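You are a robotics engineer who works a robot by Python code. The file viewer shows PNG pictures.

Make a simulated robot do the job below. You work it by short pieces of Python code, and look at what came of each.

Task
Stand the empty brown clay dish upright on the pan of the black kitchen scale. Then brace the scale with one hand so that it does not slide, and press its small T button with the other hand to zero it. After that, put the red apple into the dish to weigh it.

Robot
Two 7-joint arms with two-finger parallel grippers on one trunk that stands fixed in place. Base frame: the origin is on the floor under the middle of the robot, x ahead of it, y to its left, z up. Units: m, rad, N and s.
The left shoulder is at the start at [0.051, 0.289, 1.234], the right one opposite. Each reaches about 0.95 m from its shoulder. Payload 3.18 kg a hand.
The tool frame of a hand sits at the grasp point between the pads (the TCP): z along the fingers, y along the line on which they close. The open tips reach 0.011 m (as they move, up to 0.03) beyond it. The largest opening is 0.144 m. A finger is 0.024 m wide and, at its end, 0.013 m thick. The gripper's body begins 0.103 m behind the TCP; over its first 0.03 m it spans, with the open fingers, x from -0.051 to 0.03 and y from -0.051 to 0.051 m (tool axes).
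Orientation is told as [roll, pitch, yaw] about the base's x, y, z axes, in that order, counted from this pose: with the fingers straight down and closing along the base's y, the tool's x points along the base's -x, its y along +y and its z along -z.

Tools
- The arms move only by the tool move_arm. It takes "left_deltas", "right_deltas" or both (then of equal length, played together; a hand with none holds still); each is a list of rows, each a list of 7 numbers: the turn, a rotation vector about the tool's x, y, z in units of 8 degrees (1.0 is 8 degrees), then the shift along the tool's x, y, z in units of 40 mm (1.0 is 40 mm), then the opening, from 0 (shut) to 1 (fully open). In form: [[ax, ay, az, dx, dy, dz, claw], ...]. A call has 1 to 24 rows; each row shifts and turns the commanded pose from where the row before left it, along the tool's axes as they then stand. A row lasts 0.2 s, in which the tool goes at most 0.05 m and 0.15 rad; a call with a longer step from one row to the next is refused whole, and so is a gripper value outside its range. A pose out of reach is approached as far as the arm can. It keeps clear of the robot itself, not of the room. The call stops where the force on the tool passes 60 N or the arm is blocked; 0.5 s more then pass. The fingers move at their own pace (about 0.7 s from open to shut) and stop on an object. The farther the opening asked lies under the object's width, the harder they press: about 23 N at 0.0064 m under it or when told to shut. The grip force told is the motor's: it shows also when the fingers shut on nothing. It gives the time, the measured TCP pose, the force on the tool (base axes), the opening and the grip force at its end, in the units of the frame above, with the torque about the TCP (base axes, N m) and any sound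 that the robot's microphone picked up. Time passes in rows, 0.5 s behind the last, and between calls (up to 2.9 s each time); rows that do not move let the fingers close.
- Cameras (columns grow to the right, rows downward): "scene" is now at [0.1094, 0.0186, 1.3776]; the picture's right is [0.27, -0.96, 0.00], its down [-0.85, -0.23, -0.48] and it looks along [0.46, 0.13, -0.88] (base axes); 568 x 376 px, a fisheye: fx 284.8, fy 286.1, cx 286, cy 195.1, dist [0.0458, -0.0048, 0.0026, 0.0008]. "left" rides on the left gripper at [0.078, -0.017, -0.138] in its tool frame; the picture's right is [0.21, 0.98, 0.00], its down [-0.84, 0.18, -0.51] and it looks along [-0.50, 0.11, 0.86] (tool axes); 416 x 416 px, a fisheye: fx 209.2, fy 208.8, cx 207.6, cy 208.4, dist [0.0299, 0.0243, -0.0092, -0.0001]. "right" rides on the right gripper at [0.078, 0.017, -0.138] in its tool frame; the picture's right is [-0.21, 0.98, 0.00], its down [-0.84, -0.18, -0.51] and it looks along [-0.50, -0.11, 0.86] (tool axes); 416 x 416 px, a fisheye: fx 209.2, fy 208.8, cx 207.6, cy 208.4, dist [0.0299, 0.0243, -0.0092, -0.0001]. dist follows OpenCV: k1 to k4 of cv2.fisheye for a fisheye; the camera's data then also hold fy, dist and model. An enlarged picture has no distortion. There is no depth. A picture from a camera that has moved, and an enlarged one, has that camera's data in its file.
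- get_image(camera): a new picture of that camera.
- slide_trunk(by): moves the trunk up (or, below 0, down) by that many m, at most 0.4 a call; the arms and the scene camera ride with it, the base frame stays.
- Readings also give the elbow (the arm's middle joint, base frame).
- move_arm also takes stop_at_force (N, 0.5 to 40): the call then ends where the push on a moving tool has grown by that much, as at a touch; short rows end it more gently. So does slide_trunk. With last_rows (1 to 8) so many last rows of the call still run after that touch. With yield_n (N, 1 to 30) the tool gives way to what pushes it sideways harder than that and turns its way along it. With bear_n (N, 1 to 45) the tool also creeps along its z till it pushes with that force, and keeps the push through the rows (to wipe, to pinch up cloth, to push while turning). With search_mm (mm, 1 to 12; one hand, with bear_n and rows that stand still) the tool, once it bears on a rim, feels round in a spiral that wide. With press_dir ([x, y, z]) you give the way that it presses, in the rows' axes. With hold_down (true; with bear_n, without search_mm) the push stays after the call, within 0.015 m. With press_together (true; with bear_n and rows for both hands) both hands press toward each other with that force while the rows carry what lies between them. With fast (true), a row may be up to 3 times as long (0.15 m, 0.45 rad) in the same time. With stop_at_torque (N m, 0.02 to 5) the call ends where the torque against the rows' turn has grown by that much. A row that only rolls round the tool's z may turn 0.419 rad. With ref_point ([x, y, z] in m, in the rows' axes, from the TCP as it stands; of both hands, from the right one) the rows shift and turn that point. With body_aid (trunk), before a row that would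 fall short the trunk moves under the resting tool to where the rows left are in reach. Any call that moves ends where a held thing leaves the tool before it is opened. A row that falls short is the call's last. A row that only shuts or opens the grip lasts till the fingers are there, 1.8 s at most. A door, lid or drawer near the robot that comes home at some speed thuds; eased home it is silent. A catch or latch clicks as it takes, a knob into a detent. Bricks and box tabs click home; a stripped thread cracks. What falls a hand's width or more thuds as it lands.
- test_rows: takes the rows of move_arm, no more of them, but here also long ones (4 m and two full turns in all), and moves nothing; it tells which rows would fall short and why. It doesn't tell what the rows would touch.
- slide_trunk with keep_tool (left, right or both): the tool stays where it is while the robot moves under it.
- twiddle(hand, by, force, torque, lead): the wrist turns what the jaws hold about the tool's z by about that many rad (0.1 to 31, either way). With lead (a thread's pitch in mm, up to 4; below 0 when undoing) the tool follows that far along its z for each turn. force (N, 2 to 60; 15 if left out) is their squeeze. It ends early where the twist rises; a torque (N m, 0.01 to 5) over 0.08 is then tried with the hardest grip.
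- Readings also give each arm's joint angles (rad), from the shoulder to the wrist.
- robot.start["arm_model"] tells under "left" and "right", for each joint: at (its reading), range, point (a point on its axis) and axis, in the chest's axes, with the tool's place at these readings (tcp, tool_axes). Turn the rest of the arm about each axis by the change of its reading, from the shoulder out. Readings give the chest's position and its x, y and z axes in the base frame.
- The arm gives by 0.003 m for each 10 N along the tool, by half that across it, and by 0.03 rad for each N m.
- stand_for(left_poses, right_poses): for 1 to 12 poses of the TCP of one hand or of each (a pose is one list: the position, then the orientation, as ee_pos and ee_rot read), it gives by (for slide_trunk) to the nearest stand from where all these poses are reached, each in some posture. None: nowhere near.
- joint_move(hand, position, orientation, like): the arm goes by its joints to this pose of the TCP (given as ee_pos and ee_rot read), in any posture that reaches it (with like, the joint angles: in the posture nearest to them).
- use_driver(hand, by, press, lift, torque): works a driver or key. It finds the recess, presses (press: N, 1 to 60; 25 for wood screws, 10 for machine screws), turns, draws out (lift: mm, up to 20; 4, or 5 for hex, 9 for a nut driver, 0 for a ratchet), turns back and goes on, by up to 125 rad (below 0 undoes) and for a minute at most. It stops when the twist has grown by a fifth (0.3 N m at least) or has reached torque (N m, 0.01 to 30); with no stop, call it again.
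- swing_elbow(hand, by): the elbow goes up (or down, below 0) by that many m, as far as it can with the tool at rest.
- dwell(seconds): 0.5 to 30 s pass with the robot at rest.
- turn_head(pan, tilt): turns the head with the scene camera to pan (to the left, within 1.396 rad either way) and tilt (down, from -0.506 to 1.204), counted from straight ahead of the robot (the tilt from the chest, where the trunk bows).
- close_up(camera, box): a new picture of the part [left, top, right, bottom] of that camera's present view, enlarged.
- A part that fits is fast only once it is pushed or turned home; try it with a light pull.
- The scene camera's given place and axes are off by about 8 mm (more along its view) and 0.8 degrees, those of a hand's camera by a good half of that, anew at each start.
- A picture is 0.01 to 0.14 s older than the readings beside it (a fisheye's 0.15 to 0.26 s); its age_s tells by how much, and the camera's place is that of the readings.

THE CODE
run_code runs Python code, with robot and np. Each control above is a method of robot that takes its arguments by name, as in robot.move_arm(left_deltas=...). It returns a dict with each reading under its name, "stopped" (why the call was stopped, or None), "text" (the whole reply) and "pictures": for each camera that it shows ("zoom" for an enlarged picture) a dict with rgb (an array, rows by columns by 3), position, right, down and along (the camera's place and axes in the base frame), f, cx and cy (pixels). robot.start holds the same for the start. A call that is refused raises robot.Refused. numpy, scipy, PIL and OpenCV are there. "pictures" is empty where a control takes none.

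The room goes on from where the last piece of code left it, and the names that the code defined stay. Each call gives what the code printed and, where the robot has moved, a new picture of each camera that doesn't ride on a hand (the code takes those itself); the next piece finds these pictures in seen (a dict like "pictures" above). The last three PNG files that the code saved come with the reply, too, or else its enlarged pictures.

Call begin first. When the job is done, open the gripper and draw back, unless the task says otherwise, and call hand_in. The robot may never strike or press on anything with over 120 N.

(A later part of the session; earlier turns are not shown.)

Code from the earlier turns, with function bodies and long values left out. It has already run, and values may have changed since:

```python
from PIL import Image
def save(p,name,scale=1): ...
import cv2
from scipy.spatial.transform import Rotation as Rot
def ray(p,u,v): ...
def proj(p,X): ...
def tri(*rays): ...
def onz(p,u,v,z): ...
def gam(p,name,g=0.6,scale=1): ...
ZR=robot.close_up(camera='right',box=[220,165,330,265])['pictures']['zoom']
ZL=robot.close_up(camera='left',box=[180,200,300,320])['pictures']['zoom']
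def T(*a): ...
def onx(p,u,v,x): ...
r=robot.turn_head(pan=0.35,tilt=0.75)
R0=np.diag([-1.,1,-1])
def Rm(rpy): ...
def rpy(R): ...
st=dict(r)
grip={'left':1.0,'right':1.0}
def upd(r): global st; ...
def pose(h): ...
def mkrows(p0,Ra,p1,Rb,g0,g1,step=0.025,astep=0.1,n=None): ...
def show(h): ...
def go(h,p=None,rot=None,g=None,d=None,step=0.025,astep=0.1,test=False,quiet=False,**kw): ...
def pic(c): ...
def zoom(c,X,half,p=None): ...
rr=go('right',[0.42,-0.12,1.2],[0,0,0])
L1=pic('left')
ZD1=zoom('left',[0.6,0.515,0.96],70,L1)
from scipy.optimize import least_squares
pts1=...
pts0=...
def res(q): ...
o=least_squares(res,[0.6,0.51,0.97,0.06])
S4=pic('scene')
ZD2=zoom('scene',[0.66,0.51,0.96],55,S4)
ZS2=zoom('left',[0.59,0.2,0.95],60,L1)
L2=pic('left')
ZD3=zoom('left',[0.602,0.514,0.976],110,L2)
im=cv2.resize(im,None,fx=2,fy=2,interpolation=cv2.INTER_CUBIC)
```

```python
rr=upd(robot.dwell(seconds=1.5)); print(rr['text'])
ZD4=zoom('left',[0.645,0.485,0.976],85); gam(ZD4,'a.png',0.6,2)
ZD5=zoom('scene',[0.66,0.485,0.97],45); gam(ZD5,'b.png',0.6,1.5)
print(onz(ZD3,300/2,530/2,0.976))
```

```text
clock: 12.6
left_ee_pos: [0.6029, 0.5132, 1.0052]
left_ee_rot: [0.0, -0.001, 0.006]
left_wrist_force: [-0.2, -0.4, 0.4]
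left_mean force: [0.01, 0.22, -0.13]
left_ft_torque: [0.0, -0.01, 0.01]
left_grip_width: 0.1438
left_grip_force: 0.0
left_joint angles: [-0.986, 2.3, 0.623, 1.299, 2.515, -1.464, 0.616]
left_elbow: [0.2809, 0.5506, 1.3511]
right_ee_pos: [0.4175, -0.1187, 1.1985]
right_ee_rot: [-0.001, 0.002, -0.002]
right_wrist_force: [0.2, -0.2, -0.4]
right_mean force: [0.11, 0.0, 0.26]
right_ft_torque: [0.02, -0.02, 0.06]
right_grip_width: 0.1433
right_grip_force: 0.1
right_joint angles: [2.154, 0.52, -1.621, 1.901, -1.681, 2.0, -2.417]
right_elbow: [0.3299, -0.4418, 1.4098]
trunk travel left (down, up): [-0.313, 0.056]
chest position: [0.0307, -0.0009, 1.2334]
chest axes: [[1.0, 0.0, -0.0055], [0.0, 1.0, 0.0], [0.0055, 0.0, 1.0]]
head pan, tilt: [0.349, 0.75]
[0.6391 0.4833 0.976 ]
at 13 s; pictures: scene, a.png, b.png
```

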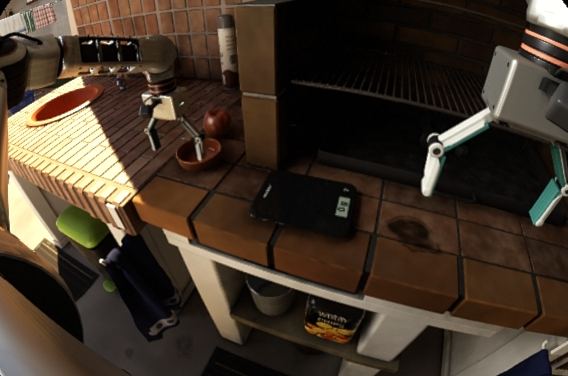

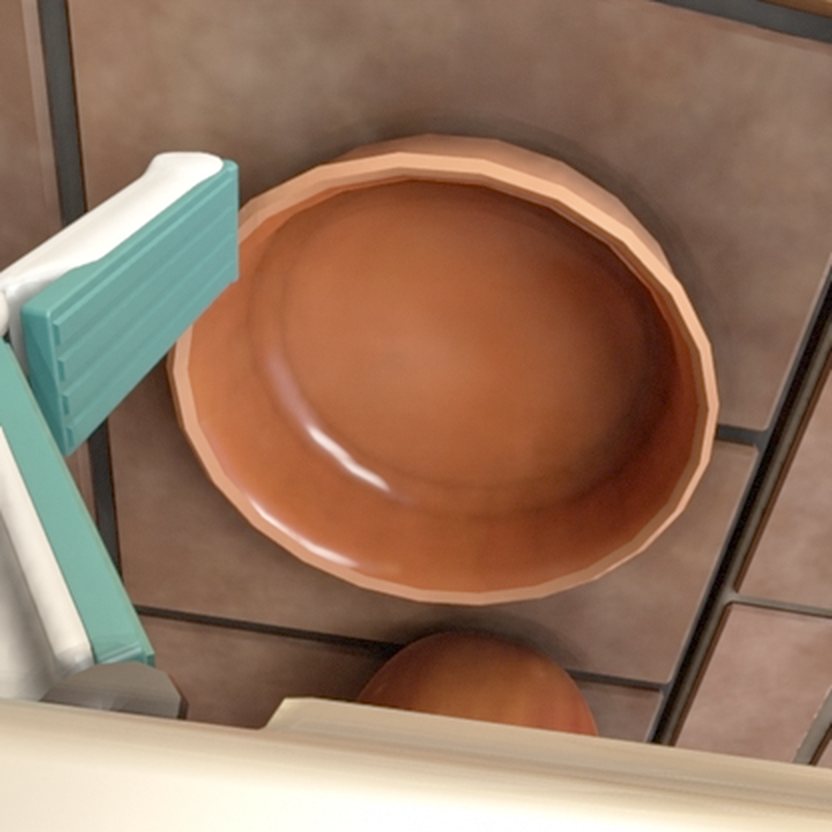

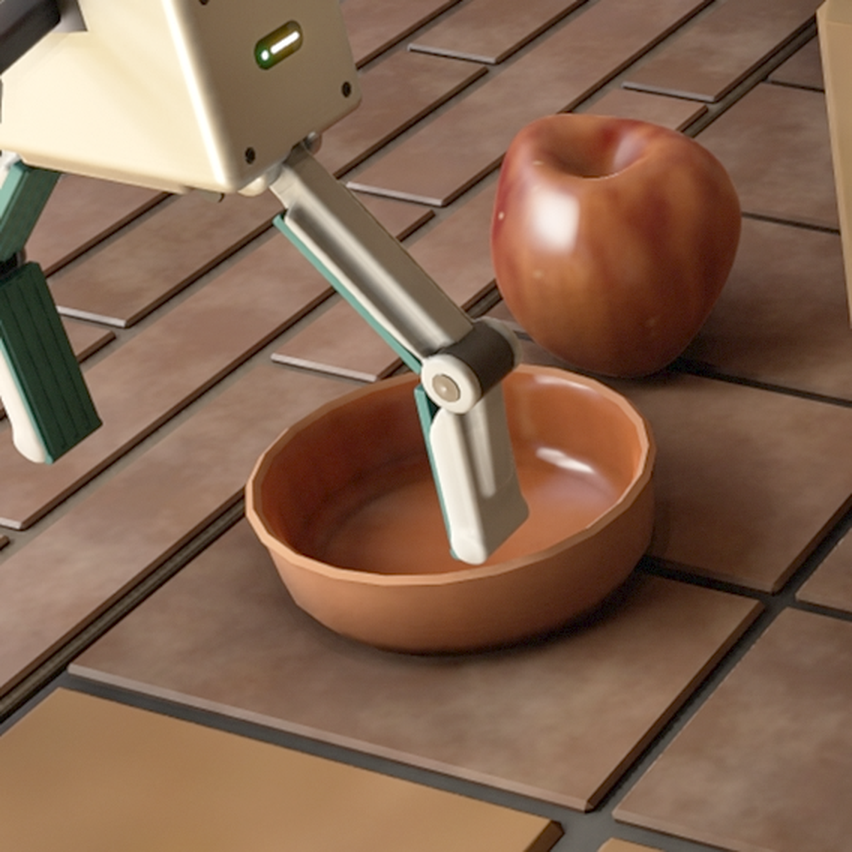

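```python
ptsA=[(172,372),(182,425),(215,485),(262,535),(325,572),(400,597),(475,604),(545,597),(610,570),(665,525),(703,470),(718,410),(710,345),(682,282),(635,232),(575,190),(500,162),(410,152),(330,165),(260,197)]
def fitrim(p,pts,s,q0,fix=None):
    def res(q):
        z=q[2] if fix!='z' else q0[2]; rad=q[3] if fix!='r' else q0[3]
        return [np.hypot(*(onz(p,u/s,v/s,z)[:2]-q[:2]))-rad for u,v in pts]
    o=least_squares(res,q0); return o.x,np.abs(o.fun).max()
print(fitrim(ZD4,ptsA,2,[0.64,0.48,0.9758,0.0648],'z'),fitrim(ZD4,ptsA,2,[0.64,0.48,0.9758,0.0648],'r'))
q=fitrim(ZD4,ptsA,2,[0.64,0.48,0.9758,0.0648],'z')[0]
def overlay(p,name,c,rad,s=2,g=0.6):
    im=(255*(p['rgb']/255.)**g).astype(np.uint8); im=cv2.resize(im,None,fx=s,fy=s,interpolation=cv2.INTER_CUBIC)
    for a in np.linspace(0,2*np.pi,36):
        u,v=proj(p,[c[0]+rad*np.cos(a),c[1]+rad*np.sin(a),c[2]])*s
        cv2.circle(im,(int(u),int(v)),2,(0,255,0),-1)
    Image.fromarray(im).save(name)
go('left',[q[0],q[1],1.008],[0,0,0],step=0.012)
ZD6=zoom('left',q[:3],110); overlay(ZD6,'a.png',q[:3],q[3])
gam(zoom('scene',q[:3],45),'b.png',0.6,1.5)
```

```text
(array([0.651 , 0.4828, 0.9733, 0.0649]), np.float64(0.0010282698265794837)) (array([0.6508, 0.4828, 0.976 , 0.0648]), np.float64(0.001029606875831951))
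left pos [0.6511, 0.4833, 1.0087] rot [-0.002, 0.0, 0.001] F [-0.4, -0.6, 0.0] T [0.01, 0.01, 0.02] w 0.1438 gf 0.0 elb [0.3244, 0.5038, 1.3435] stopped None
at 14 s; pictures: scene, a.png, b.png
```

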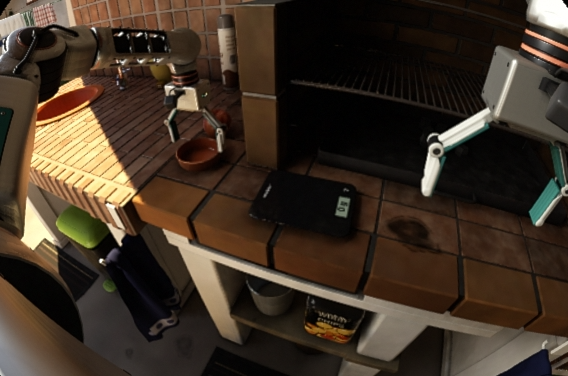

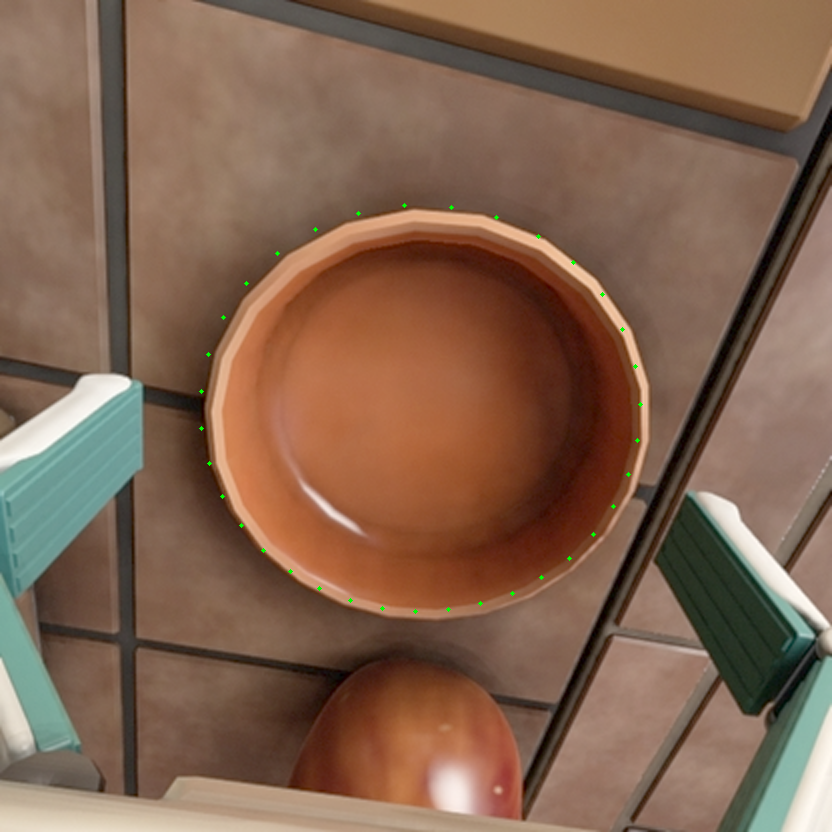

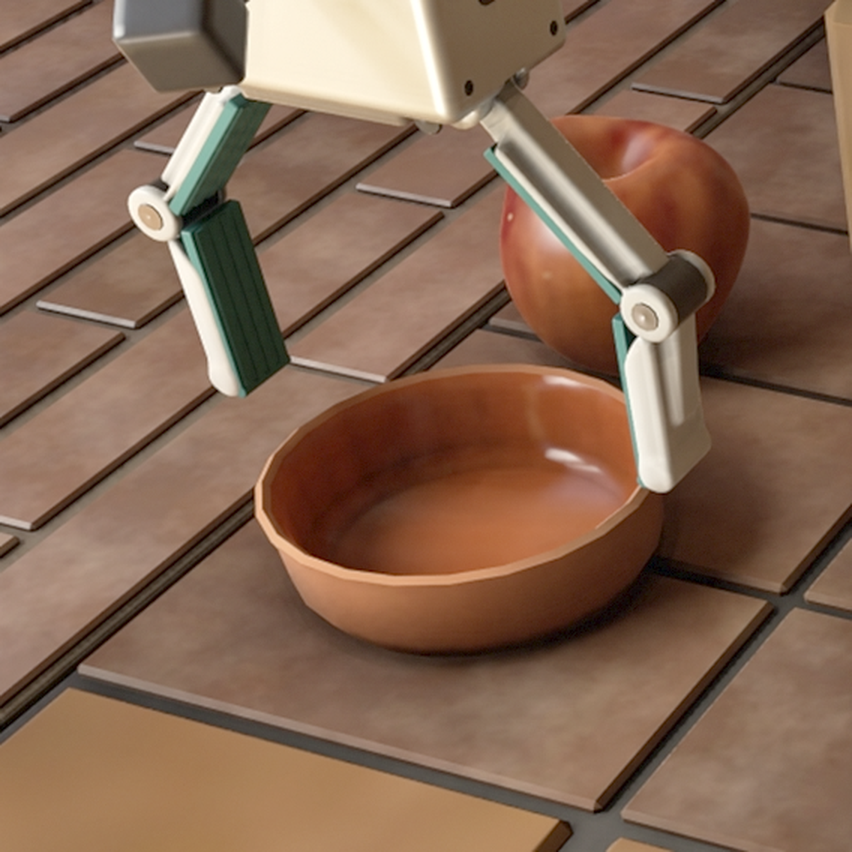

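```python
p,Rr=pose('left')
for uv in [(143,382),(143,463),(686,492),(655,556)]:
    X=onz(ZD6,uv[0]/2,uv[1]/2,p[2]-0.011); print(X-p)
ptsB=[(205,415),(212,365),(240,305),(282,257),(345,222),(415,209),(485,214),(548,240),(598,280),(632,330),(649,390),(647,445),(632,500),(598,548),(552,587),(495,610),(435,619),(370,612),(310,590),(258,547),(220,485)]
print(fitrim(ZD6,ptsB,2,[0.65,0.48,0.9758,0.0648],'z'),fitrim(ZD6,ptsB,2,[0.65,0.48,0.9758,0.0648],'r'),p)
```

```text
[-0.0133 -0.0725 -0.011 ]
[ 0.0094 -0.0727 -0.011 ]
[-0.012   0.0701 -0.011 ]
[ 0.0094  0.0701 -0.011 ]
(array([0.6515, 0.4853, 0.9746, 0.0654]), np.float64(0.00078995722939669)) (array([0.6508, 0.4852, 0.9773, 0.0648]), np.float64(0.0007811318493546326)) [0.6511 0.4833 1.0087]
at 14 s; pictures: none, as the robot has not moved
```

```python
go('left',[0.653,0.4862,1.0],[0,0,0],step=0.01)
go('left',[0.653,0.4862,0.966],[0,0,0],step=0.005,stop_at_force=4)
gam(pic('left'),'a.png',0.6,2)
gam(zoom('scene',q[:3],45),'b.png',0.6,1.5)
```

```text
left pos [0.6528, 0.4854, 1.0003] rot [-0.002, 0.0, 0.001] F [0.4, -0.4, 0.2] T [-0.01, -0.01, -0.01] w 0.1438 gf 0.0 elb [0.3318, 0.5037, 1.3386] stopped None
left pos [0.6526, 0.4877, 0.9634] rot [0.008, -0.005, -0.001] F [-0.1, -0.4, -1.1] T [0.0, 0.0, 0.06] w 0.1438 gf 0.1 elb [0.3361, 0.4985, 1.3255] stopped None
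at 17 s; pictures: scene, a.png, b.png
```

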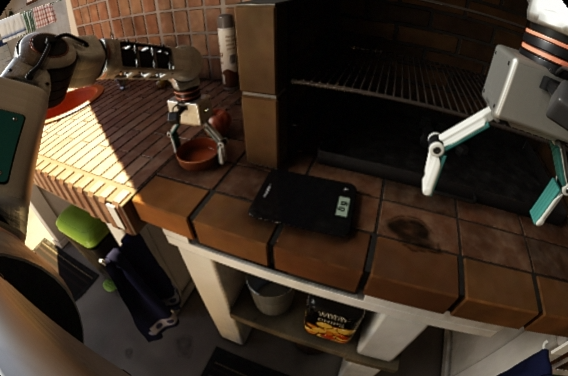

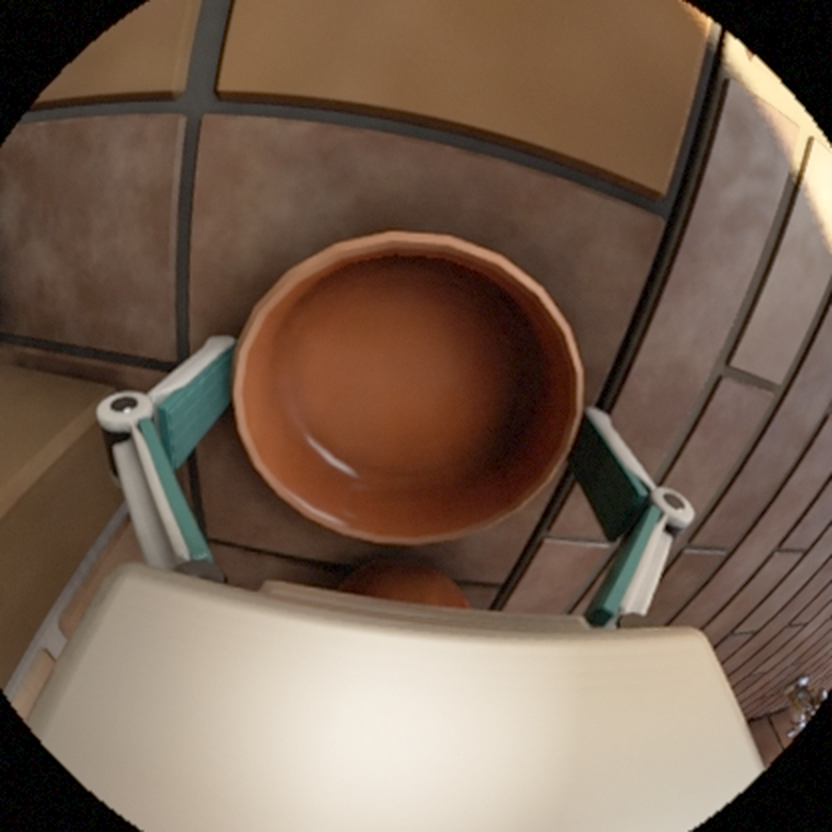

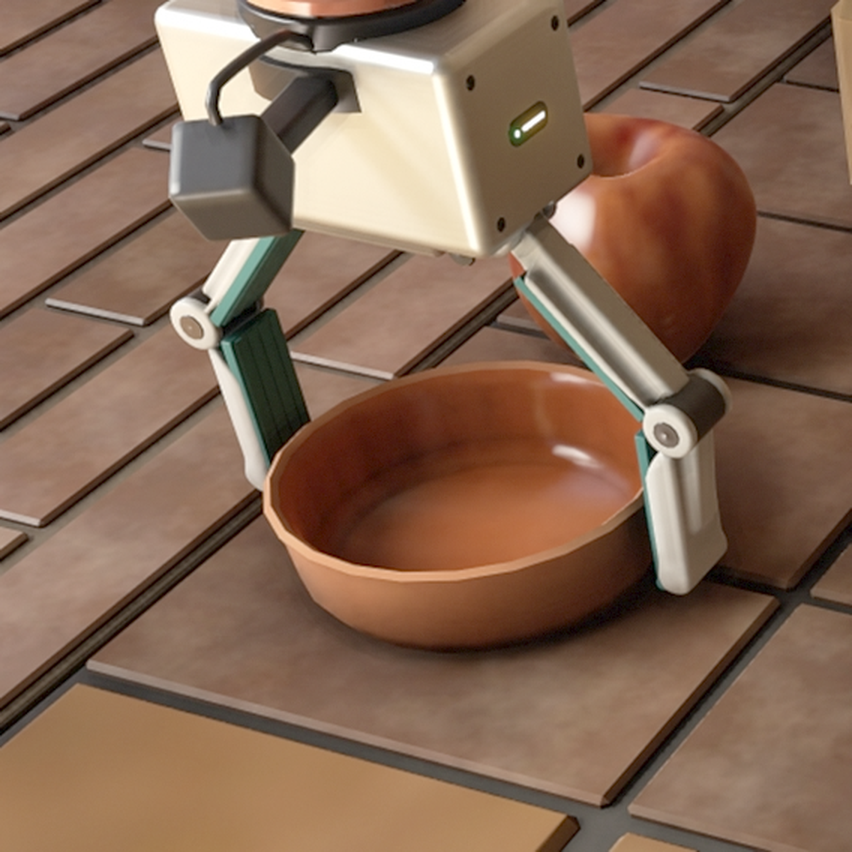

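```python
def setgrip(h,g,n=1):
    grip[h]=g
    rr=upd(robot.move_arm(**{h+'_deltas':[[0,0,0,0,0,0,g]]*n})); show(h); return rr
setgrip('left',0.82,3)
zgrasp=st['left_ee_pos'][2]
go('left',d=[0,0,0.03],step=0.006)
rr=upd(robot.dwell(seconds=1)); print(rr['left_mean force']); show('left')
gam(pic('left'),'a.png',0.6,2)
gam(zoom('scene',q[:3]+[0,0,0.02],45),'b.png',0.6,1.5)
```

```text
left pos [0.6528, 0.4877, 0.9639] rot [0.008, -0.005, 0.0] F [-0.8, -0.7, 0.3] T [-0.07, -0.06, -0.02] w 0.1237 gf 13.5 elb [0.3361, 0.4985, 1.3255] stopped None
left pos [0.6535, 0.4886, 0.9941] rot [0.01, -0.007, -0.002] F [-0.9, -0.7, -2.1] T [-0.02, 0.01, 0.0] w 0.1237 gf 14.1 elb [0.3253, 0.5051, 1.3351] stopped None
[0.07, -0.01, -1.84]
left pos [0.6536, 0.4882, 0.9938] rot [0.008, -0.007, -0.002] F [-0.1, -0.3, -1.3] T [0.02, -0.01, 0.03] w 0.1237 gf 13.7 elb [0.3253, 0.5051, 1.3351] stopped None
at 21 s; pictures: scene, a.png, b.png
```

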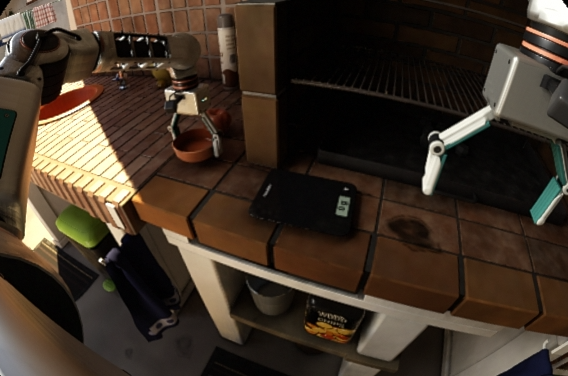

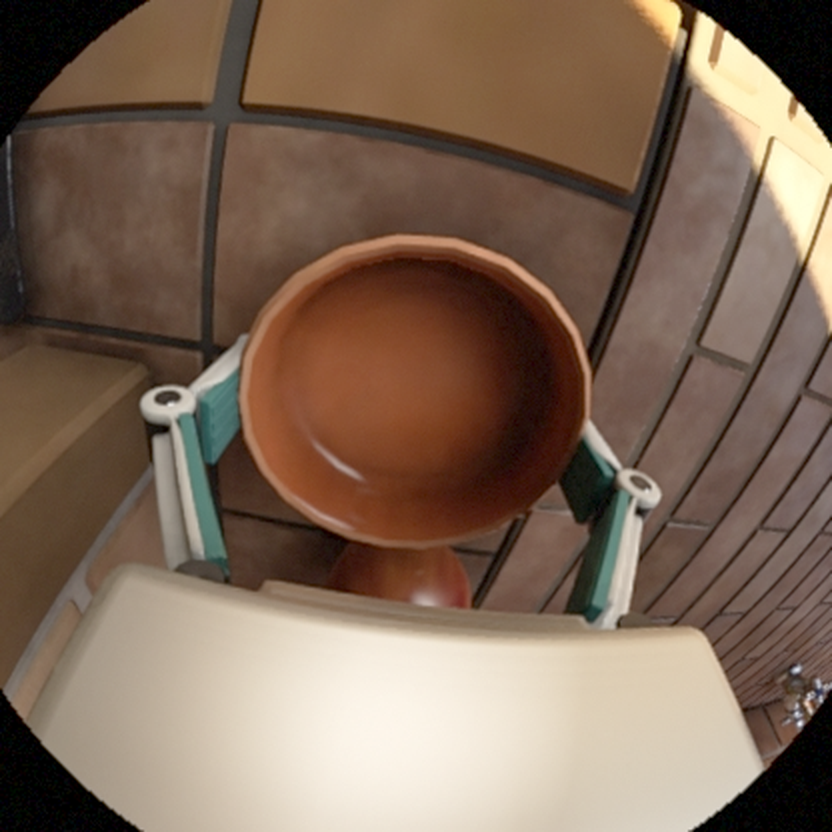

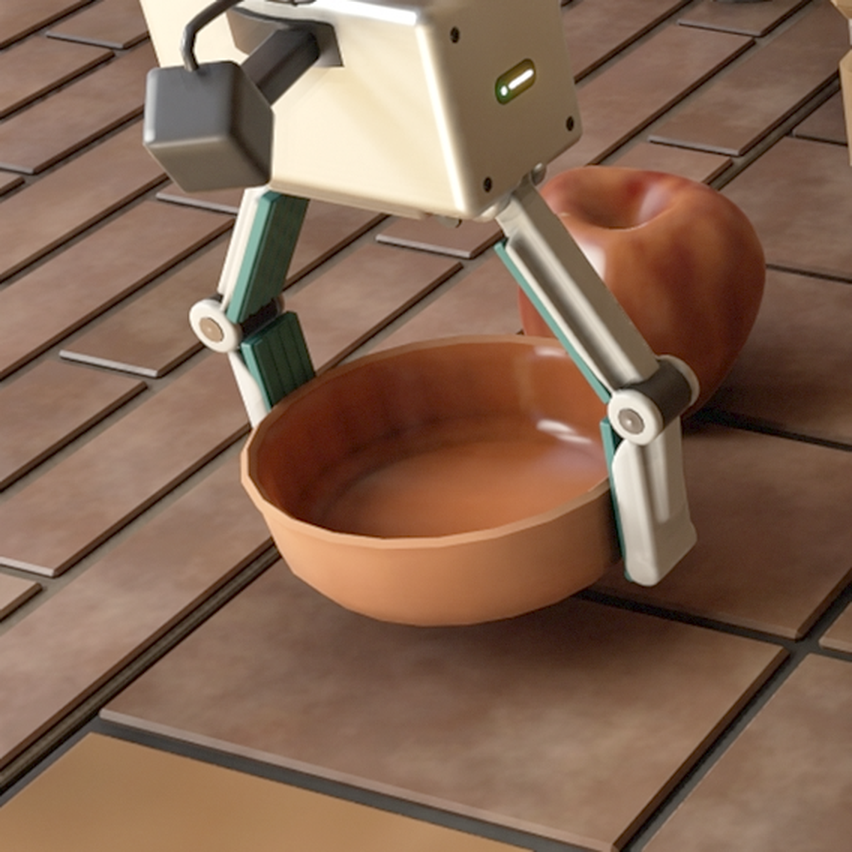

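```python
setgrip('left',0.80,2)
go('left',[0.56,0.48,1.04],[0,0,0],step=0.012)
go('left',[0.55,0.17,1.04],[0,0,0],test=True)
go('left',[0.55,0.30,1.04],[0,0,0],step=0.015)
L5=pic('left'); gam(L5,'a.png',0.5,2)
go('left',[0.55,0.17,1.04],[0,0,0],step=0.015)
L6=pic('left'); gam(L6,'b.png',0.5,2)
gam(zoom('scene',[0.59,0.16,0.97],80),'c.png',0.6,1.5)
```

```text
left pos [0.6537, 0.4884, 0.9941] rot [0.008, -0.005, -0.002] F [-0.1, -0.5, -1.7] T [-0.03, -0.01, 0.01] w 0.1237 gf 22.4 elb [0.3253, 0.5051, 1.3351] stopped None
left pos [0.5579, 0.4792, 1.0402] rot [0.001, 0.005, -0.002] F [0.4, 0.6, -2.6] T [-0.03, -0.02, -0.01] w 0.1237 gf 22.7 elb [0.2456, 0.5599, 1.3865] stopped None
left hand would fall short: row 12, 13 (row 12: joint 1, 2 at its end (1 is at the shoulder); short by 0.004 m and 0.0 rad; another posture of the arm reaches the last pose; with body_aid the robot looks for a place from which the rows are in reach)
left pos [0.5531, 0.3003, 1.0408] rot [-0.003, 0.004, 0.0] F [-0.5, 0.1, -1.5] T [-0.01, -0.01, 0.02] w 0.1237 gf 22.4 elb [0.3003, 0.4962, 1.4061] stopped None
left pos [0.5495, 0.1953, 1.0407] rot [-0.001, -0.003, 0.002] F [0.2, 0.5, -1.6] T [0.02, -0.02, -0.02] w 0.1237 gf 21.9 elb [0.3505, 0.4664, 1.3486] stopped None
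at 29 s; pictures: scene, a.png, b.png, c.png
```

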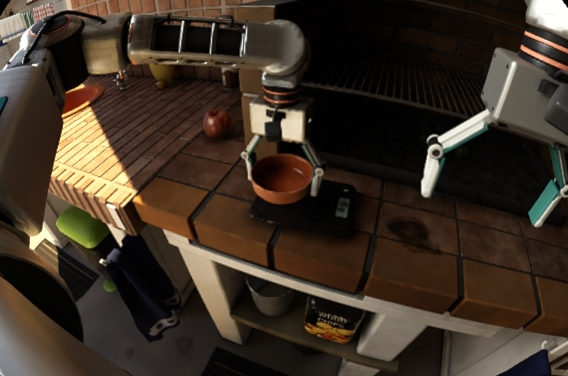

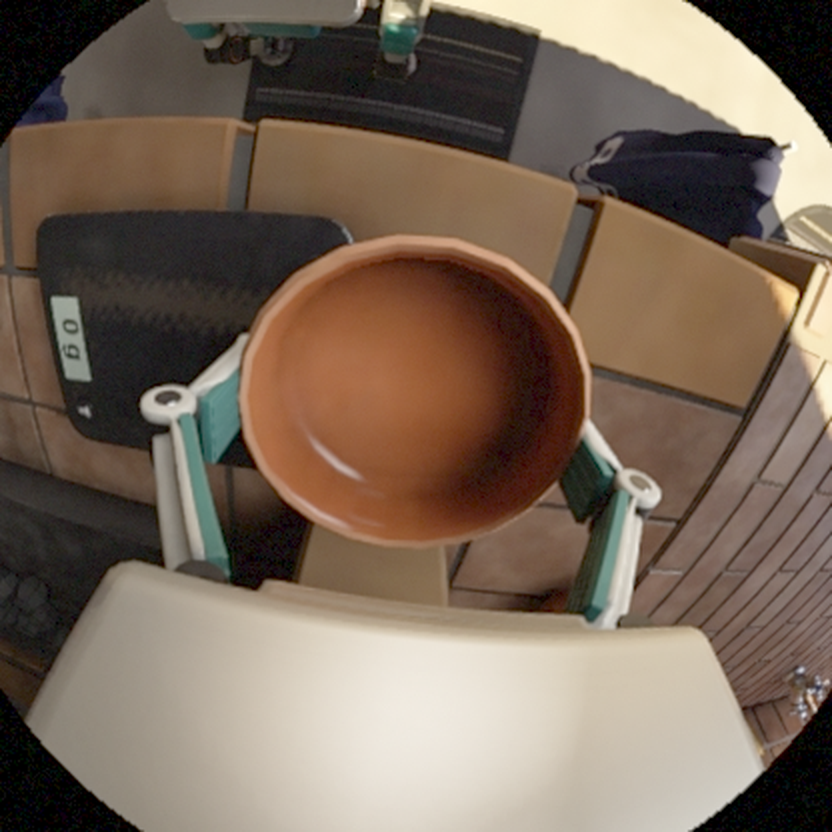

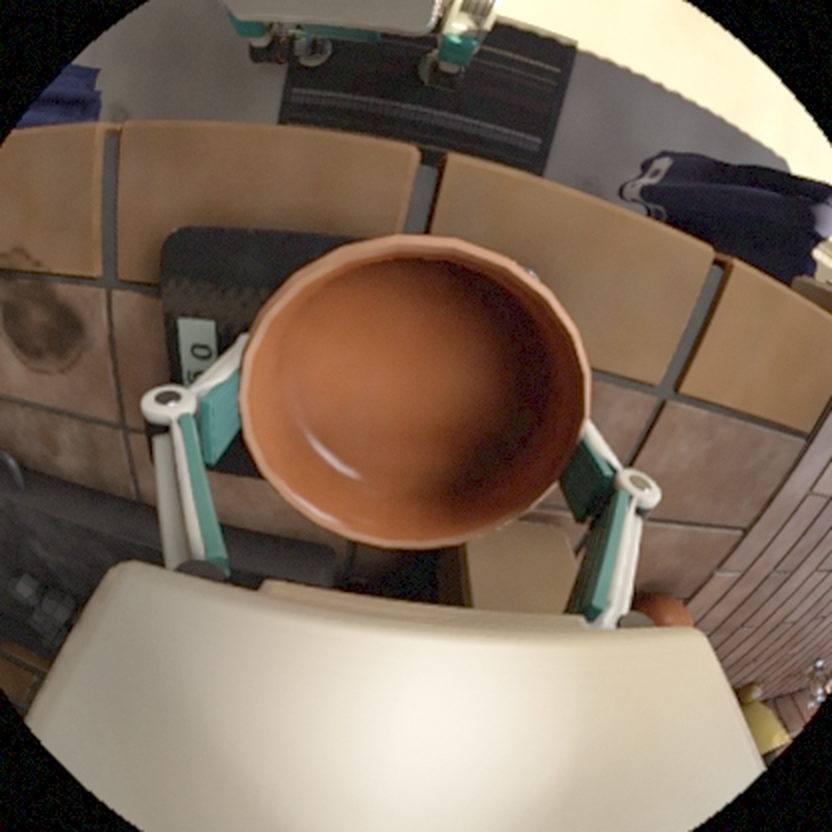

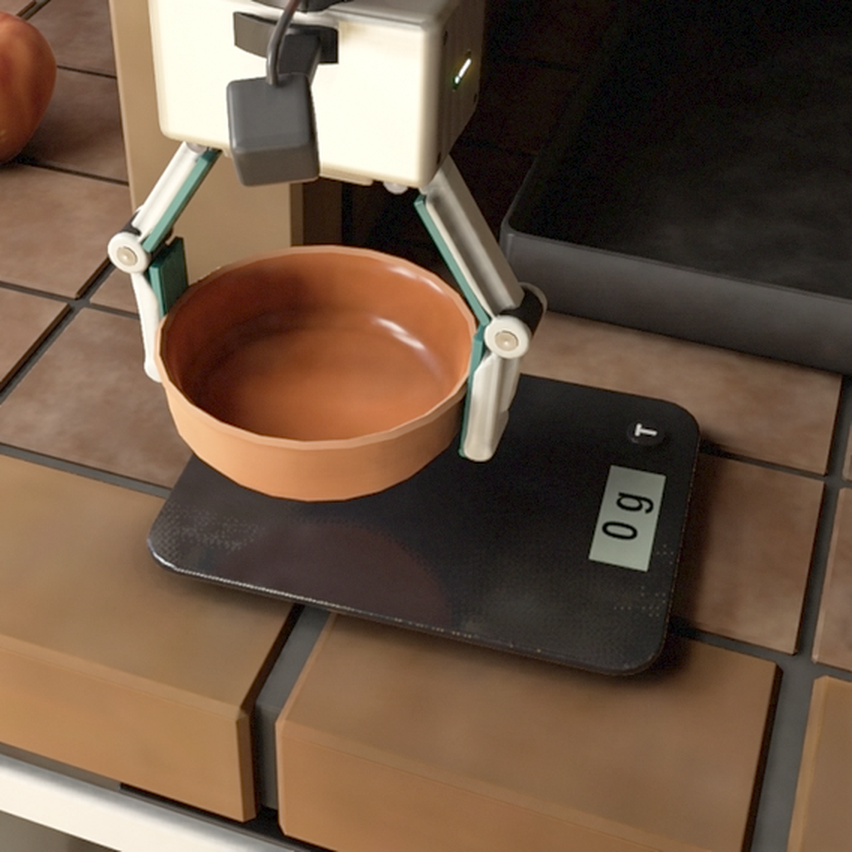

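```python
print(st['left_joint angles'])
print('T',T((ZS2,67,580,2),(L5,84,411,2)),T((ZS2,67,580,2),(L5,84,411,2),(ZR,135,428,1.5)))
print('disp',T((L5,77,296,2),(L6,215,320,2)),T((L5,51,296,2),(L6,178,317,2)),T((ZS2,70,511,2),(L5,91,381,2)))
for z in (0.952,0.957):
    print(z,[onz(ZS2,u/2,v/2,z)[:2] for u,v in [(0,107),(470,186),(567,270),(676,660),(600,712),(110,650)]],[onz(L5,u/2,v/2,z)[:2] for u,v in [(37,240),(66,410),(70,212),(300,213)]])
go('left',[0.595,0.165,1.0],[0,0,0],test=True)
go('left',[0.595,0.165,0.98],[0,0,0],test=True)
go('left',[0.595,0.165,0.98],[0,0,-0.4],test=True)
print(robot.stand_for(left_poses=[[0.595,0.165,1.04,0,0,0],[0.595,0.165,0.98,0,0,0]])['text'])
```

```text
[-1.164, 2.562, 1.175, 1.703, 2.372, -1.635, 1.515]
T (array([0.6472, 0.0689, 0.9576]), array([0.0002, 0.0002])) (array([0.644 , 0.0743, 0.9618]), array([0.0009, 0.0011, 0.0004]))
disp (array([0.558 , 0.0786, 0.957 ]), array([0.0002, 0.0002])) (array([0.5599, 0.0534, 0.9569]), array([0., 0.])) (array([0.6213, 0.0796, 0.9551]), array([0.0001, 0.0001]))
0.952 [array([0.5026, 0.1173]), array([0.4952, 0.2383]), array([0.5116, 0.2603]), array([0.6381, 0.2683]), array([0.6675, 0.2351]), array([0.6778, 0.0616])] [array([0.523 , 0.0389]), array([0.6551, 0.0431]), array([0.5039, 0.0717]), array([0.4943, 0.2275])]
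0.957 [array([0.502 , 0.1237]), array([0.4948, 0.2427]), array([0.5108, 0.2642]), array([0.6351, 0.2721]), array([0.664 , 0.2395]), array([0.6742, 0.069 ])] [array([0.5219, 0.0443]), array([0.6511, 0.0484]), array([0.5032, 0.0765]), array([0.4939, 0.2287])]
left hand would fall short: row 1, 2, 3 (row 1: joint 1, 2 at its end (1 is at the shoulder); short by 0.021 m and 0.0 rad; another posture of the arm reaches the last pose; with body_aid the robot looks for a place from which the rows are in reach)
left hand would fall short: row 1, 2, 3, 4 (row 1: joint 1, 2 at its end (1 is at the shoulder); short by 0.018 m and 0.0 rad; another posture of the arm reaches the last pose; with body_aid the robot looks for a place from which the rows are in reach)
left hand would fall short: row 1, 2, 3, 4, 5 (row 1: joint 1, 2 at its end (1 is at the shoulder); short by 0.014 m and 0.07 rad; another posture of the arm reaches the last pose; with body_aid the robot looks for a place from which the rows are in reach)
by: 0.0
at 29 s; pictures: scene
```

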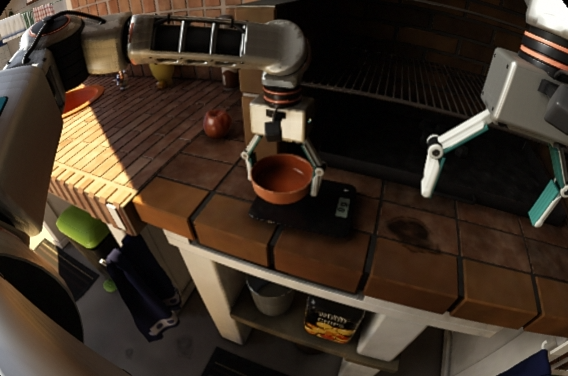

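```python
AM=robot.start['arm_model']
def fk(h,qq,full=False):
    m=AM[h]; Rr=np.eye(3); t=np.zeros(3); P=[]
    for i in range(7):
        pt=np.array(m['point'][i]); ax=np.array(m['axis'][i]); ax=ax/np.linalg.norm(ax)
        P.append(Rr@pt+t)
        Ri=Rot.from_rotvec(ax*(qq[i]-m['at'][i])).as_matrix()
        t=Rr@(pt-Ri@pt)+t; Rr=Rr@Ri
    C=np.array(st['chest axes']).T; c=np.array(st['chest position'])
    p=C@(Rr@np.array(m['tcp'])+t)+c; Rt=C@Rr@np.array(m['tool_axes']).T
    if full: return p,Rt,[C@x+c for x in P]
    return p,Rt
p,Rt,P=fk('left',st['left_joint angles'],True); print(p,rpy(Rt),P[3],st['left_ee_pos'])
def ik(h,p,Rt,q0,w=1e-3):
    rg=np.array(AM[h]['range']); q0=np.array(q0,float)
    def res(qq):
        a,b=fk(h,qq); return np.r_[a-p,0.3*Rot.from_matrix(b@Rt.T).as_rotvec(),w*(qq-q0)]
    o=least_squares(res,np.clip(q0,rg[:,0]+1e-3,rg[:,1]-1e-3),bounds=(rg[:,0],rg[:,1]))
    return o.x,np.linalg.norm(o.fun[:6])
for tp in ([0.30,0.55,1.15],[0.33,0.55,1.15],[0.33,0.6,1.15],[0.36,0.5,1.15],[0.33,0.5,1.1]):
    qa,e=ik('left',np.array(tp),R0,[-0.7,1.8,0.9,1.8,2.5,-1.7,1.0])
    qb0=qa.copy(); qb0[0]+=np.pi; qb0[1]=np.pi-qb0[1]; qb0[2]-=np.pi
    qb,e2=ik('left',np.array(tp),R0,qb0)
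    dev=[(np.linalg.norm(fk('left',qa+(qb-qa)*s)[0]-tp),np.arccos(-fk('left',qa+(qb-qa)*s)[1][2,2])) for s in np.linspace(0,1,21)]
    print(tp,qa,round(e,4),qb,round(e2,4),np.max(dev,0))
print(ik('left',np.array([0.59,0.165,0.98]),R0,[1.9,0.5,-1.9,1.6,2.3,-1.6,1.5]))
r=upd(robot.turn_head(pan=1.0,tilt=0.5))
```

```text
[0.5497 0.1963 1.04  ] [-0.0008 -0.0049 -0.0006] [0.351  0.4641 1.3484] [0.5495, 0.1953, 1.0407]
code15:25: RuntimeWarning: invalid value encountered in arccos
  dev=[(np.linalg.norm(fk('left',qa+(qb-qa)*s)[0]-tp),np.arccos(-fk('left',qa+(qb-qa)*s)[1][2,2])) for s in np.linspace(0,1,21)]
[0.3, 0.55, 1.15] [-1.1519  1.3779  1.679   2.1603  2.8623 -2.6254  1.5213] 0.0295 [ 1.2095  1.8008 -0.7487  2.1212  2.8623 -2.4727  1.3756] 0.0 [0.0739    nan]
[0.33, 0.55, 1.15] [-1.1519  1.4661  1.6578  2.0803  2.8623 -2.6328  1.5369] 0.0195 [ 1.0999  1.7052 -0.6384  2.0533  2.8623 -2.531   1.4395] 0.0001 [0.0439    nan]
[0.33, 0.6, 1.15] [-1.1519  1.4353  1.6589  1.9586  2.8623 -2.7127  1.4391] 0.0174 [ 1.3461  1.7161 -0.885   1.9336  2.8623 -2.6253  1.3573] 0.0 [0.0568    nan]
[0.36, 0.5, 1.15] [-0.2599  1.6424  0.7269  2.0788  2.8623 -2.509   1.5899] 0.0 [ 2.8858  1.4981 -2.4192  2.0785  2.8614 -2.5073  1.5883] 0.0 [0.0154    nan]
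[0.33, 0.5, 1.1] [-0.7643  1.4834  1.188   2.2189  2.7813 -2.5215  1.6143] 0.0 [ 2.3773  1.6576 -1.9539  2.2186  2.7807 -2.5209  1.6138] 0.0 [0.0221    nan]
(array([ 1.811 ,  0.4552, -1.9313,  1.5114,  2.2753, -1.5921,  1.4625]), np.float64(7.702624350165125e-07))
at 30 s; pictures: scene
```

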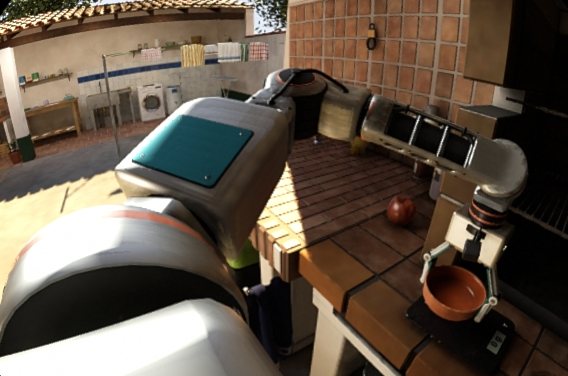

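```python
go('left',[0.52,0.40,1.09],[0,0,0],step=0.018)
go('left',[0.38,0.50,1.11],[0,0,0],test=True)
go('left',[0.38,0.50,1.11],[0,0,0],step=0.018)
qa=np.array(st['left_joint angles']); print(qa)
tp=np.array(st['left_ee_pos'])
qb0=qa.copy(); qb0[0]+=np.pi; qb0[1]=np.pi-qb0[1]; qb0[2]-=np.pi
qb,e2=ik('left',tp,R0,qb0)
dev=[(np.linalg.norm(fk('left',qa+(qb-qa)*s)[0]-tp),np.arccos(np.clip(-fk('left',qa+(qb-qa)*s)[1][2,2],-1,1))) for s in np.linspace(0,1,21)]
print(qb,e2,np.max(dev,0))
```

```text
left pos [0.5178, 0.4, 1.0896] rot [-0.003, -0.003, 0.002] F [0.0, -0.1, -1.3] T [-0.02, -0.01, 0.05] w 0.1237 gf 21.8 elb [0.2293, 0.5754, 1.3692] stopped None
every row is in reach
left pos [0.3818, 0.5007, 1.1106] rot [0.005, -0.001, -0.001] F [-0.5, 0.3, -1.8] T [0.02, 0.02, -0.02] w 0.1237 gf 22.6 elb [0.0918, 0.6514, 1.2711] stopped None
[-0.396  1.655  0.735  2.07   2.641 -2.299  1.414]
[ 2.7438  1.4872 -2.4068  2.0655  2.6402 -2.2977  1.4089] 5.900695074167291e-08 [0.0178 0.0773]
at 36 s; pictures: scene
```

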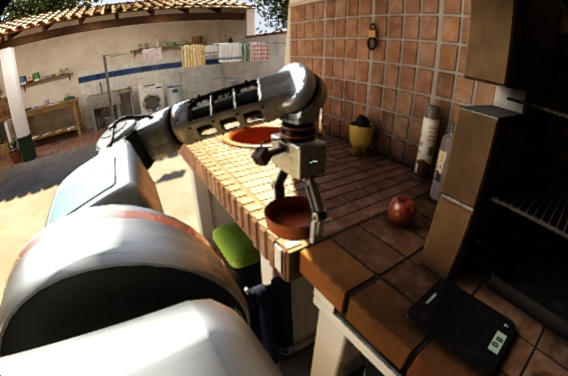

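```python
try:
    rr=upd(robot.joint_move(hand='left',position=[float(x) for x in tp],orientation=[0,0,0],like=[float(x) for x in qb])); print(rr['text'])
except robot.Refused as e: print('refused',e)
upd(robot.turn_head(pan=0.35,tilt=0.75))
gam(pic('left'),'a.png',0.6,2)
```

```text
refused it found no way there; nothing moved
at 37 s; pictures: scene, a.png
```

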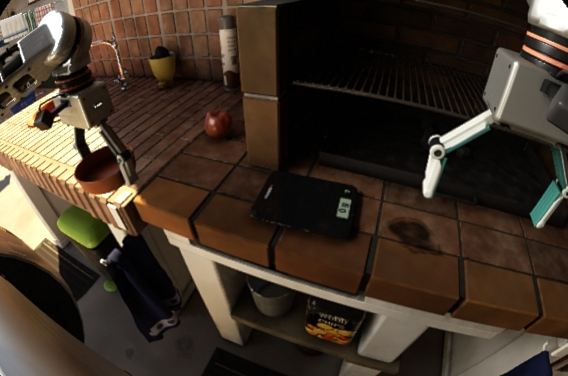

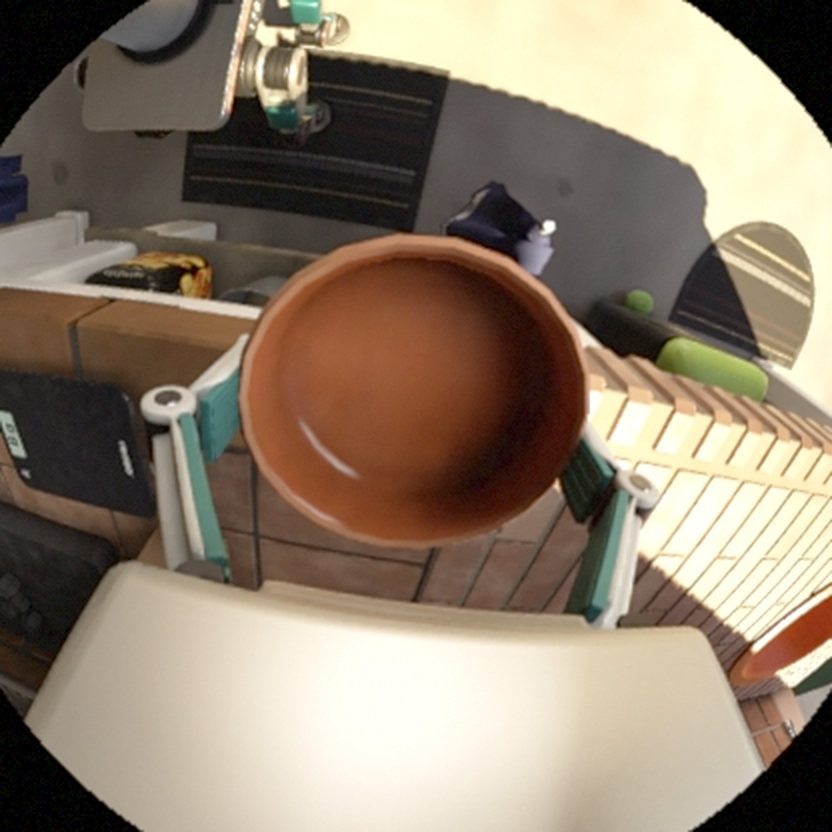

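```python
def ik_el(h,p,Rt,q0,ez):
    rg=np.array(AM[h]['range']); q0=np.array(q0,float)
    def res(qq):
        a,b,P=fk(h,qq,True); return np.r_[a-p,0.3*Rot.from_matrix(b@Rt.T).as_rotvec(),0.1*(P[3][2]-ez),1e-4*(qq-q0)]
    o=least_squares(res,np.clip(q0,rg[:,0]+1e-3,rg[:,1]-1e-3),bounds=(rg[:,0],rg[:,1]))
    return o.x,np.linalg.norm(o.fun[:6]),fk(h,o.x,True)[2][3]
for tpz in ([0.38,0.5,1.11],[0.36,0.5,1.04],[0.38,0.5,1.04]):
    qq=qa.copy(); print(tpz)
    for ez in np.arange(1.29,1.13,-0.015):
        qq,e,el=ik_el('left',np.array(tpz),R0,qq,ez); print(round(ez,3),qq,round(e,4),el)
```

```text
[0.38, 0.5, 1.11]
1.29 [-0.0794  1.7025  0.3784  2.0725  2.6042 -2.195   1.3307] 0.0 [0.0852 0.648  1.29  ]
1.275 [-0.2749  1.6617  0.6039  2.0725  2.6318 -2.2743  1.3935] 0.0 [0.09   0.6495 1.275 ]
1.26 [-0.7413  1.6304  1.1003  2.0725  2.6665 -2.3592  1.4623] 0.0 [0.0953 0.6504 1.26  ]
1.245 [-1.1519  1.6241  1.5264  2.0725  2.6878 -2.4056  1.5006] 0.0 [0.0981 0.6505 1.2524]
1.23 [-1.1519  1.6238  1.5264  2.0727  2.6876 -2.4054  1.5004] 0.0001 [0.098  0.6505 1.2523]
1.215 [-1.1519  1.6235  1.5264  2.0729  2.6874 -2.4051  1.5001] 0.0002 [0.0979 0.6505 1.2523]
1.2 [-1.1519  1.6233  1.5264  2.073   2.6872 -2.4049  1.4998] 0.0003 [0.0978 0.6505 1.2522]
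1.185 [-1.1519  1.623   1.5264  2.0732  2.6869 -2.4047  1.4995] 0.0004 [0.0977 0.6505 1.2522]
1.17 [-1.1519  1.6227  1.5265  2.0734  2.6867 -2.4045  1.4992] 0.0004 [0.0976 0.6505 1.2521]
1.155 [-1.1519  1.6224  1.5265  2.0736  2.6865 -2.4042  1.499 ] 0.0005 [0.0975 0.6506 1.2521]
1.14 [-1.1519  1.6221  1.5265  2.0737  2.6863 -2.404   1.4987] 0.0006 [0.0974 0.6506 1.2521]
[0.36, 0.5, 1.04]
1.29 [-1.1519  1.5227  1.3491  2.1841  2.419  -2.1614  1.3287] 0.0003 [0.0659 0.6537 1.2322]
1.275 [-1.1519  1.5224  1.3491  2.1843  2.4189 -2.1613  1.3285] 0.0002 [0.0658 0.6537 1.2322]
1.26 [-1.1519  1.5221  1.3491  2.1845  2.4187 -2.1611  1.3283] 0.0002 [0.0656 0.6537 1.2321]
1.245 [-1.1519  1.5217  1.3492  2.1846  2.4185 -2.1609  1.328 ] 0.0001 [0.0655 0.6537 1.2321]
1.23 [-1.0365  1.5198  1.2375  2.1848  2.4217 -2.1709  1.3345] 0.0 [0.0658 0.6537 1.23  ]
1.215 [-0.4591  1.4932  0.688   2.1848  2.4497 -2.2482  1.3866] 0.0 [0.069  0.6531 1.215 ]
1.2 [-0.2045  1.4551  0.4618  2.1848  2.4839 -2.3308  1.4443] 0.0 [0.0727 0.6518 1.2   ]
1.185 [-0.0713  1.4133  0.3573  2.1848  2.5263 -2.4204  1.5095] 0.0 [0.0768 0.6499 1.185 ]
1.17 [ 0.0126  1.3696  0.3026  2.1848  2.5803 -2.5202  1.5858] 0.0 [0.0815 0.6472 1.17  ]
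1.155 [ 0.0727  1.3244  0.2724  2.1848  2.6526 -2.6365  1.6801] 0.0 [0.0866 0.6437 1.155 ]
1.14 [ 0.1199  1.2779  0.256   2.1849  2.7601 -2.7852  1.8095] 0.0 [0.0924 0.6395 1.14  ]
[0.38, 0.5, 1.04]
1.29 [ 0.1027  1.7208 -0.0193  2.1284  2.3462 -1.8935  1.155 ] 0.0 [0.0771 0.6487 1.29  ]
1.275 [ 0.1049  1.6766  0.0067  2.1284  2.3574 -1.96    1.196 ] 0.0 [0.0784 0.6506 1.275 ]
1.26 [ 0.0902  1.6326  0.0495  2.1285  2.3715 -2.0283  1.2387] 0.0 [0.0803 0.6519 1.26  ]
1.245 [-0.0635  1.5888  0.2313  2.1285  2.3891 -2.099   1.2835] 0.0 [0.0825 0.6525 1.245 ]
1.23 [-1.1519  1.5749  1.3305  2.1286  2.3968 -2.1264  1.3011] 0.0001 [0.0834 0.6525 1.2393]
1.215 [-1.1519  1.5746  1.3305  2.1288  2.3967 -2.1263  1.3009] 0.0001 [0.0833 0.6525 1.2393]
1.2 [-1.1519  1.5742  1.3306  2.1289  2.3965 -2.1261  1.3006] 0.0002 [0.0832 0.6526 1.2392]
1.185 [-1.1519  1.5739  1.3306  2.1291  2.3963 -2.126   1.3004] 0.0003 [0.0831 0.6526 1.2392]
1.17 [-1.1519  1.5736  1.3306  2.1293  2.3962 -2.1258  1.3002] 0.0004 [0.083  0.6526 1.2391]
1.155 [-1.1519  1.5733  1.3306  2.1295  2.396  -2.1257  1.3   ] 0.0005 [0.0828 0.6526 1.2391]
1.14 [-1.1519  1.5729  1.3307  2.1297  2.3958 -2.1255  1.2998] 0.0006 [0.0827 0.6526 1.239 ]
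at 37 s; pictures: none, as the robot has not moved
```

```python
go('left',[0.35,0.50,1.05],[0,0,0],step=0.01); print(st['left_joint angles'])
rr=upd(robot.swing_elbow(hand='left',by=-0.05)); show('left'); print(st['left_joint angles'])
```

```text
left pos [0.3501, 0.5001, 1.0488] rot [0.003, -0.001, -0.001] F [-0.1, -0.4, -0.8] T [-0.01, -0.03, 0.01] w 0.1237 gf 22.4 elb [0.0662, 0.6518, 1.2044] stopped None
[-0.408, 1.457, 0.693, 2.208, 2.527, -2.354, 1.466]
left pos [0.3503, 0.5004, 1.0488] rot [0.005, -0.001, -0.001] F [0.1, -0.3, -1.7] T [-0.02, 0.02, -0.04] w 0.1237 gf 21.6 elb [0.0808, 0.6476, 1.1592] stopped None
[0.0, 1.339, 0.368, 2.206, 2.709, -2.665, 1.714]
at 41 s; pictures: scene
```

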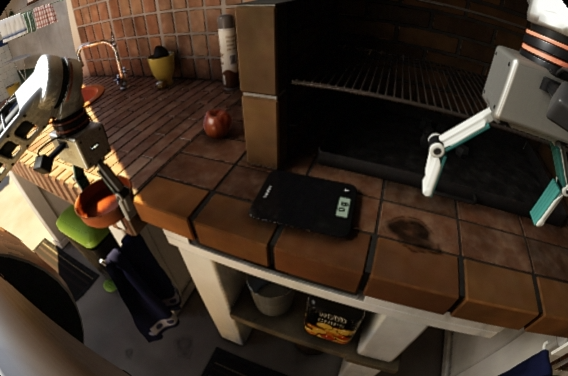

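```python
go('left',[0.45,0.47,1.05],[0,0,0],test=True)
go('left',[0.40,0.49,1.05],[0,0,0],step=0.008); print(st['left_joint angles'])
go('left',[0.46,0.46,1.05],[0,0,0],step=0.008); print(st['left_joint angles'])
go('left',[0.585,0.165,1.03],[0,0,0],test=True)
```

```text
every row is in reach
left pos [0.3988, 0.4903, 1.0531] rot [-0.002, 0.003, 0.003] F [-0.5, 0.7, -1.9] T [-0.01, 0.01, 0.03] w 0.1237 gf 22.2 elb [0.125, 0.6431, 1.1847] stopped None
[0.599, 1.36, -0.281, 2.082, 2.58, -2.524, 1.609]
left pos [0.4592, 0.4579, 1.0486] rot [-0.002, 0.001, 0.001] F [1.2, 0.6, -1.6] T [0.03, -0.02, -0.01] w 0.1237 gf 22.3 elb [0.1899, 0.6244, 1.1788] stopped None
[1.084, 1.22, -0.777, 1.939, 2.522, -2.506, 1.637]
every row is in reach
at 45 s; pictures: scene
```

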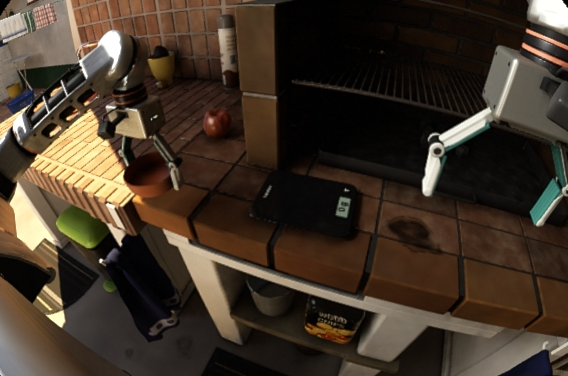

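```python
rr=upd(robot.swing_elbow(hand='left',by=0.1)); show('left'); print(st['left_joint angles'])
go('left',[0.53,0.25,1.04],[0,0,0],step=0.015)
go('left',[0.585,0.168,1.02],[0,0,0],step=0.012); print(st['left_joint angles'])
L7=pic('left'); gam(L7,'a.png',0.5,2)
gam(zoom('scene',[0.59,0.16,0.97],80),'c.png',0.6,1.5)
print('T',onz(L7,*proj(L7,[0.647,0.069,0.958]),0.958),proj(L7,[0.647,0.069,0.958])*2)
```

```text
left pos [0.4591, 0.4581, 1.0484] rot [-0.002, 0.003, 0.001] F [0.2, 1.5, -2.0] T [0.05, 0.02, 0.02] w 0.1237 gf 22.5 elb [0.1706, 0.632, 1.2796] stopped None
[2.011, 1.297, -1.89, 1.941, 2.372, -1.986, 1.285]
left pos [0.5298, 0.2491, 1.0402] rot [0.004, -0.003, 0.002] F [-0.7, -0.2, -1.9] T [-0.02, -0.05, 0.0] w 0.1237 gf 22.4 elb [0.3231, 0.516, 1.3236] stopped None
left pos [0.5844, 0.1702, 1.0215] rot [-0.002, -0.003, -0.001] F [0.4, 0.5, -1.9] T [0.04, 0.03, -0.01] w 0.1237 gf 22.1 elb [0.378, 0.4359, 1.3103] stopped None
[1.831, 0.492, -1.841, 1.536, 2.328, -1.719, 1.524]
T [0.647 0.069 0.958] [226.8272 418.4626]
at 53 s; pictures: scene, a.png, c.png
```

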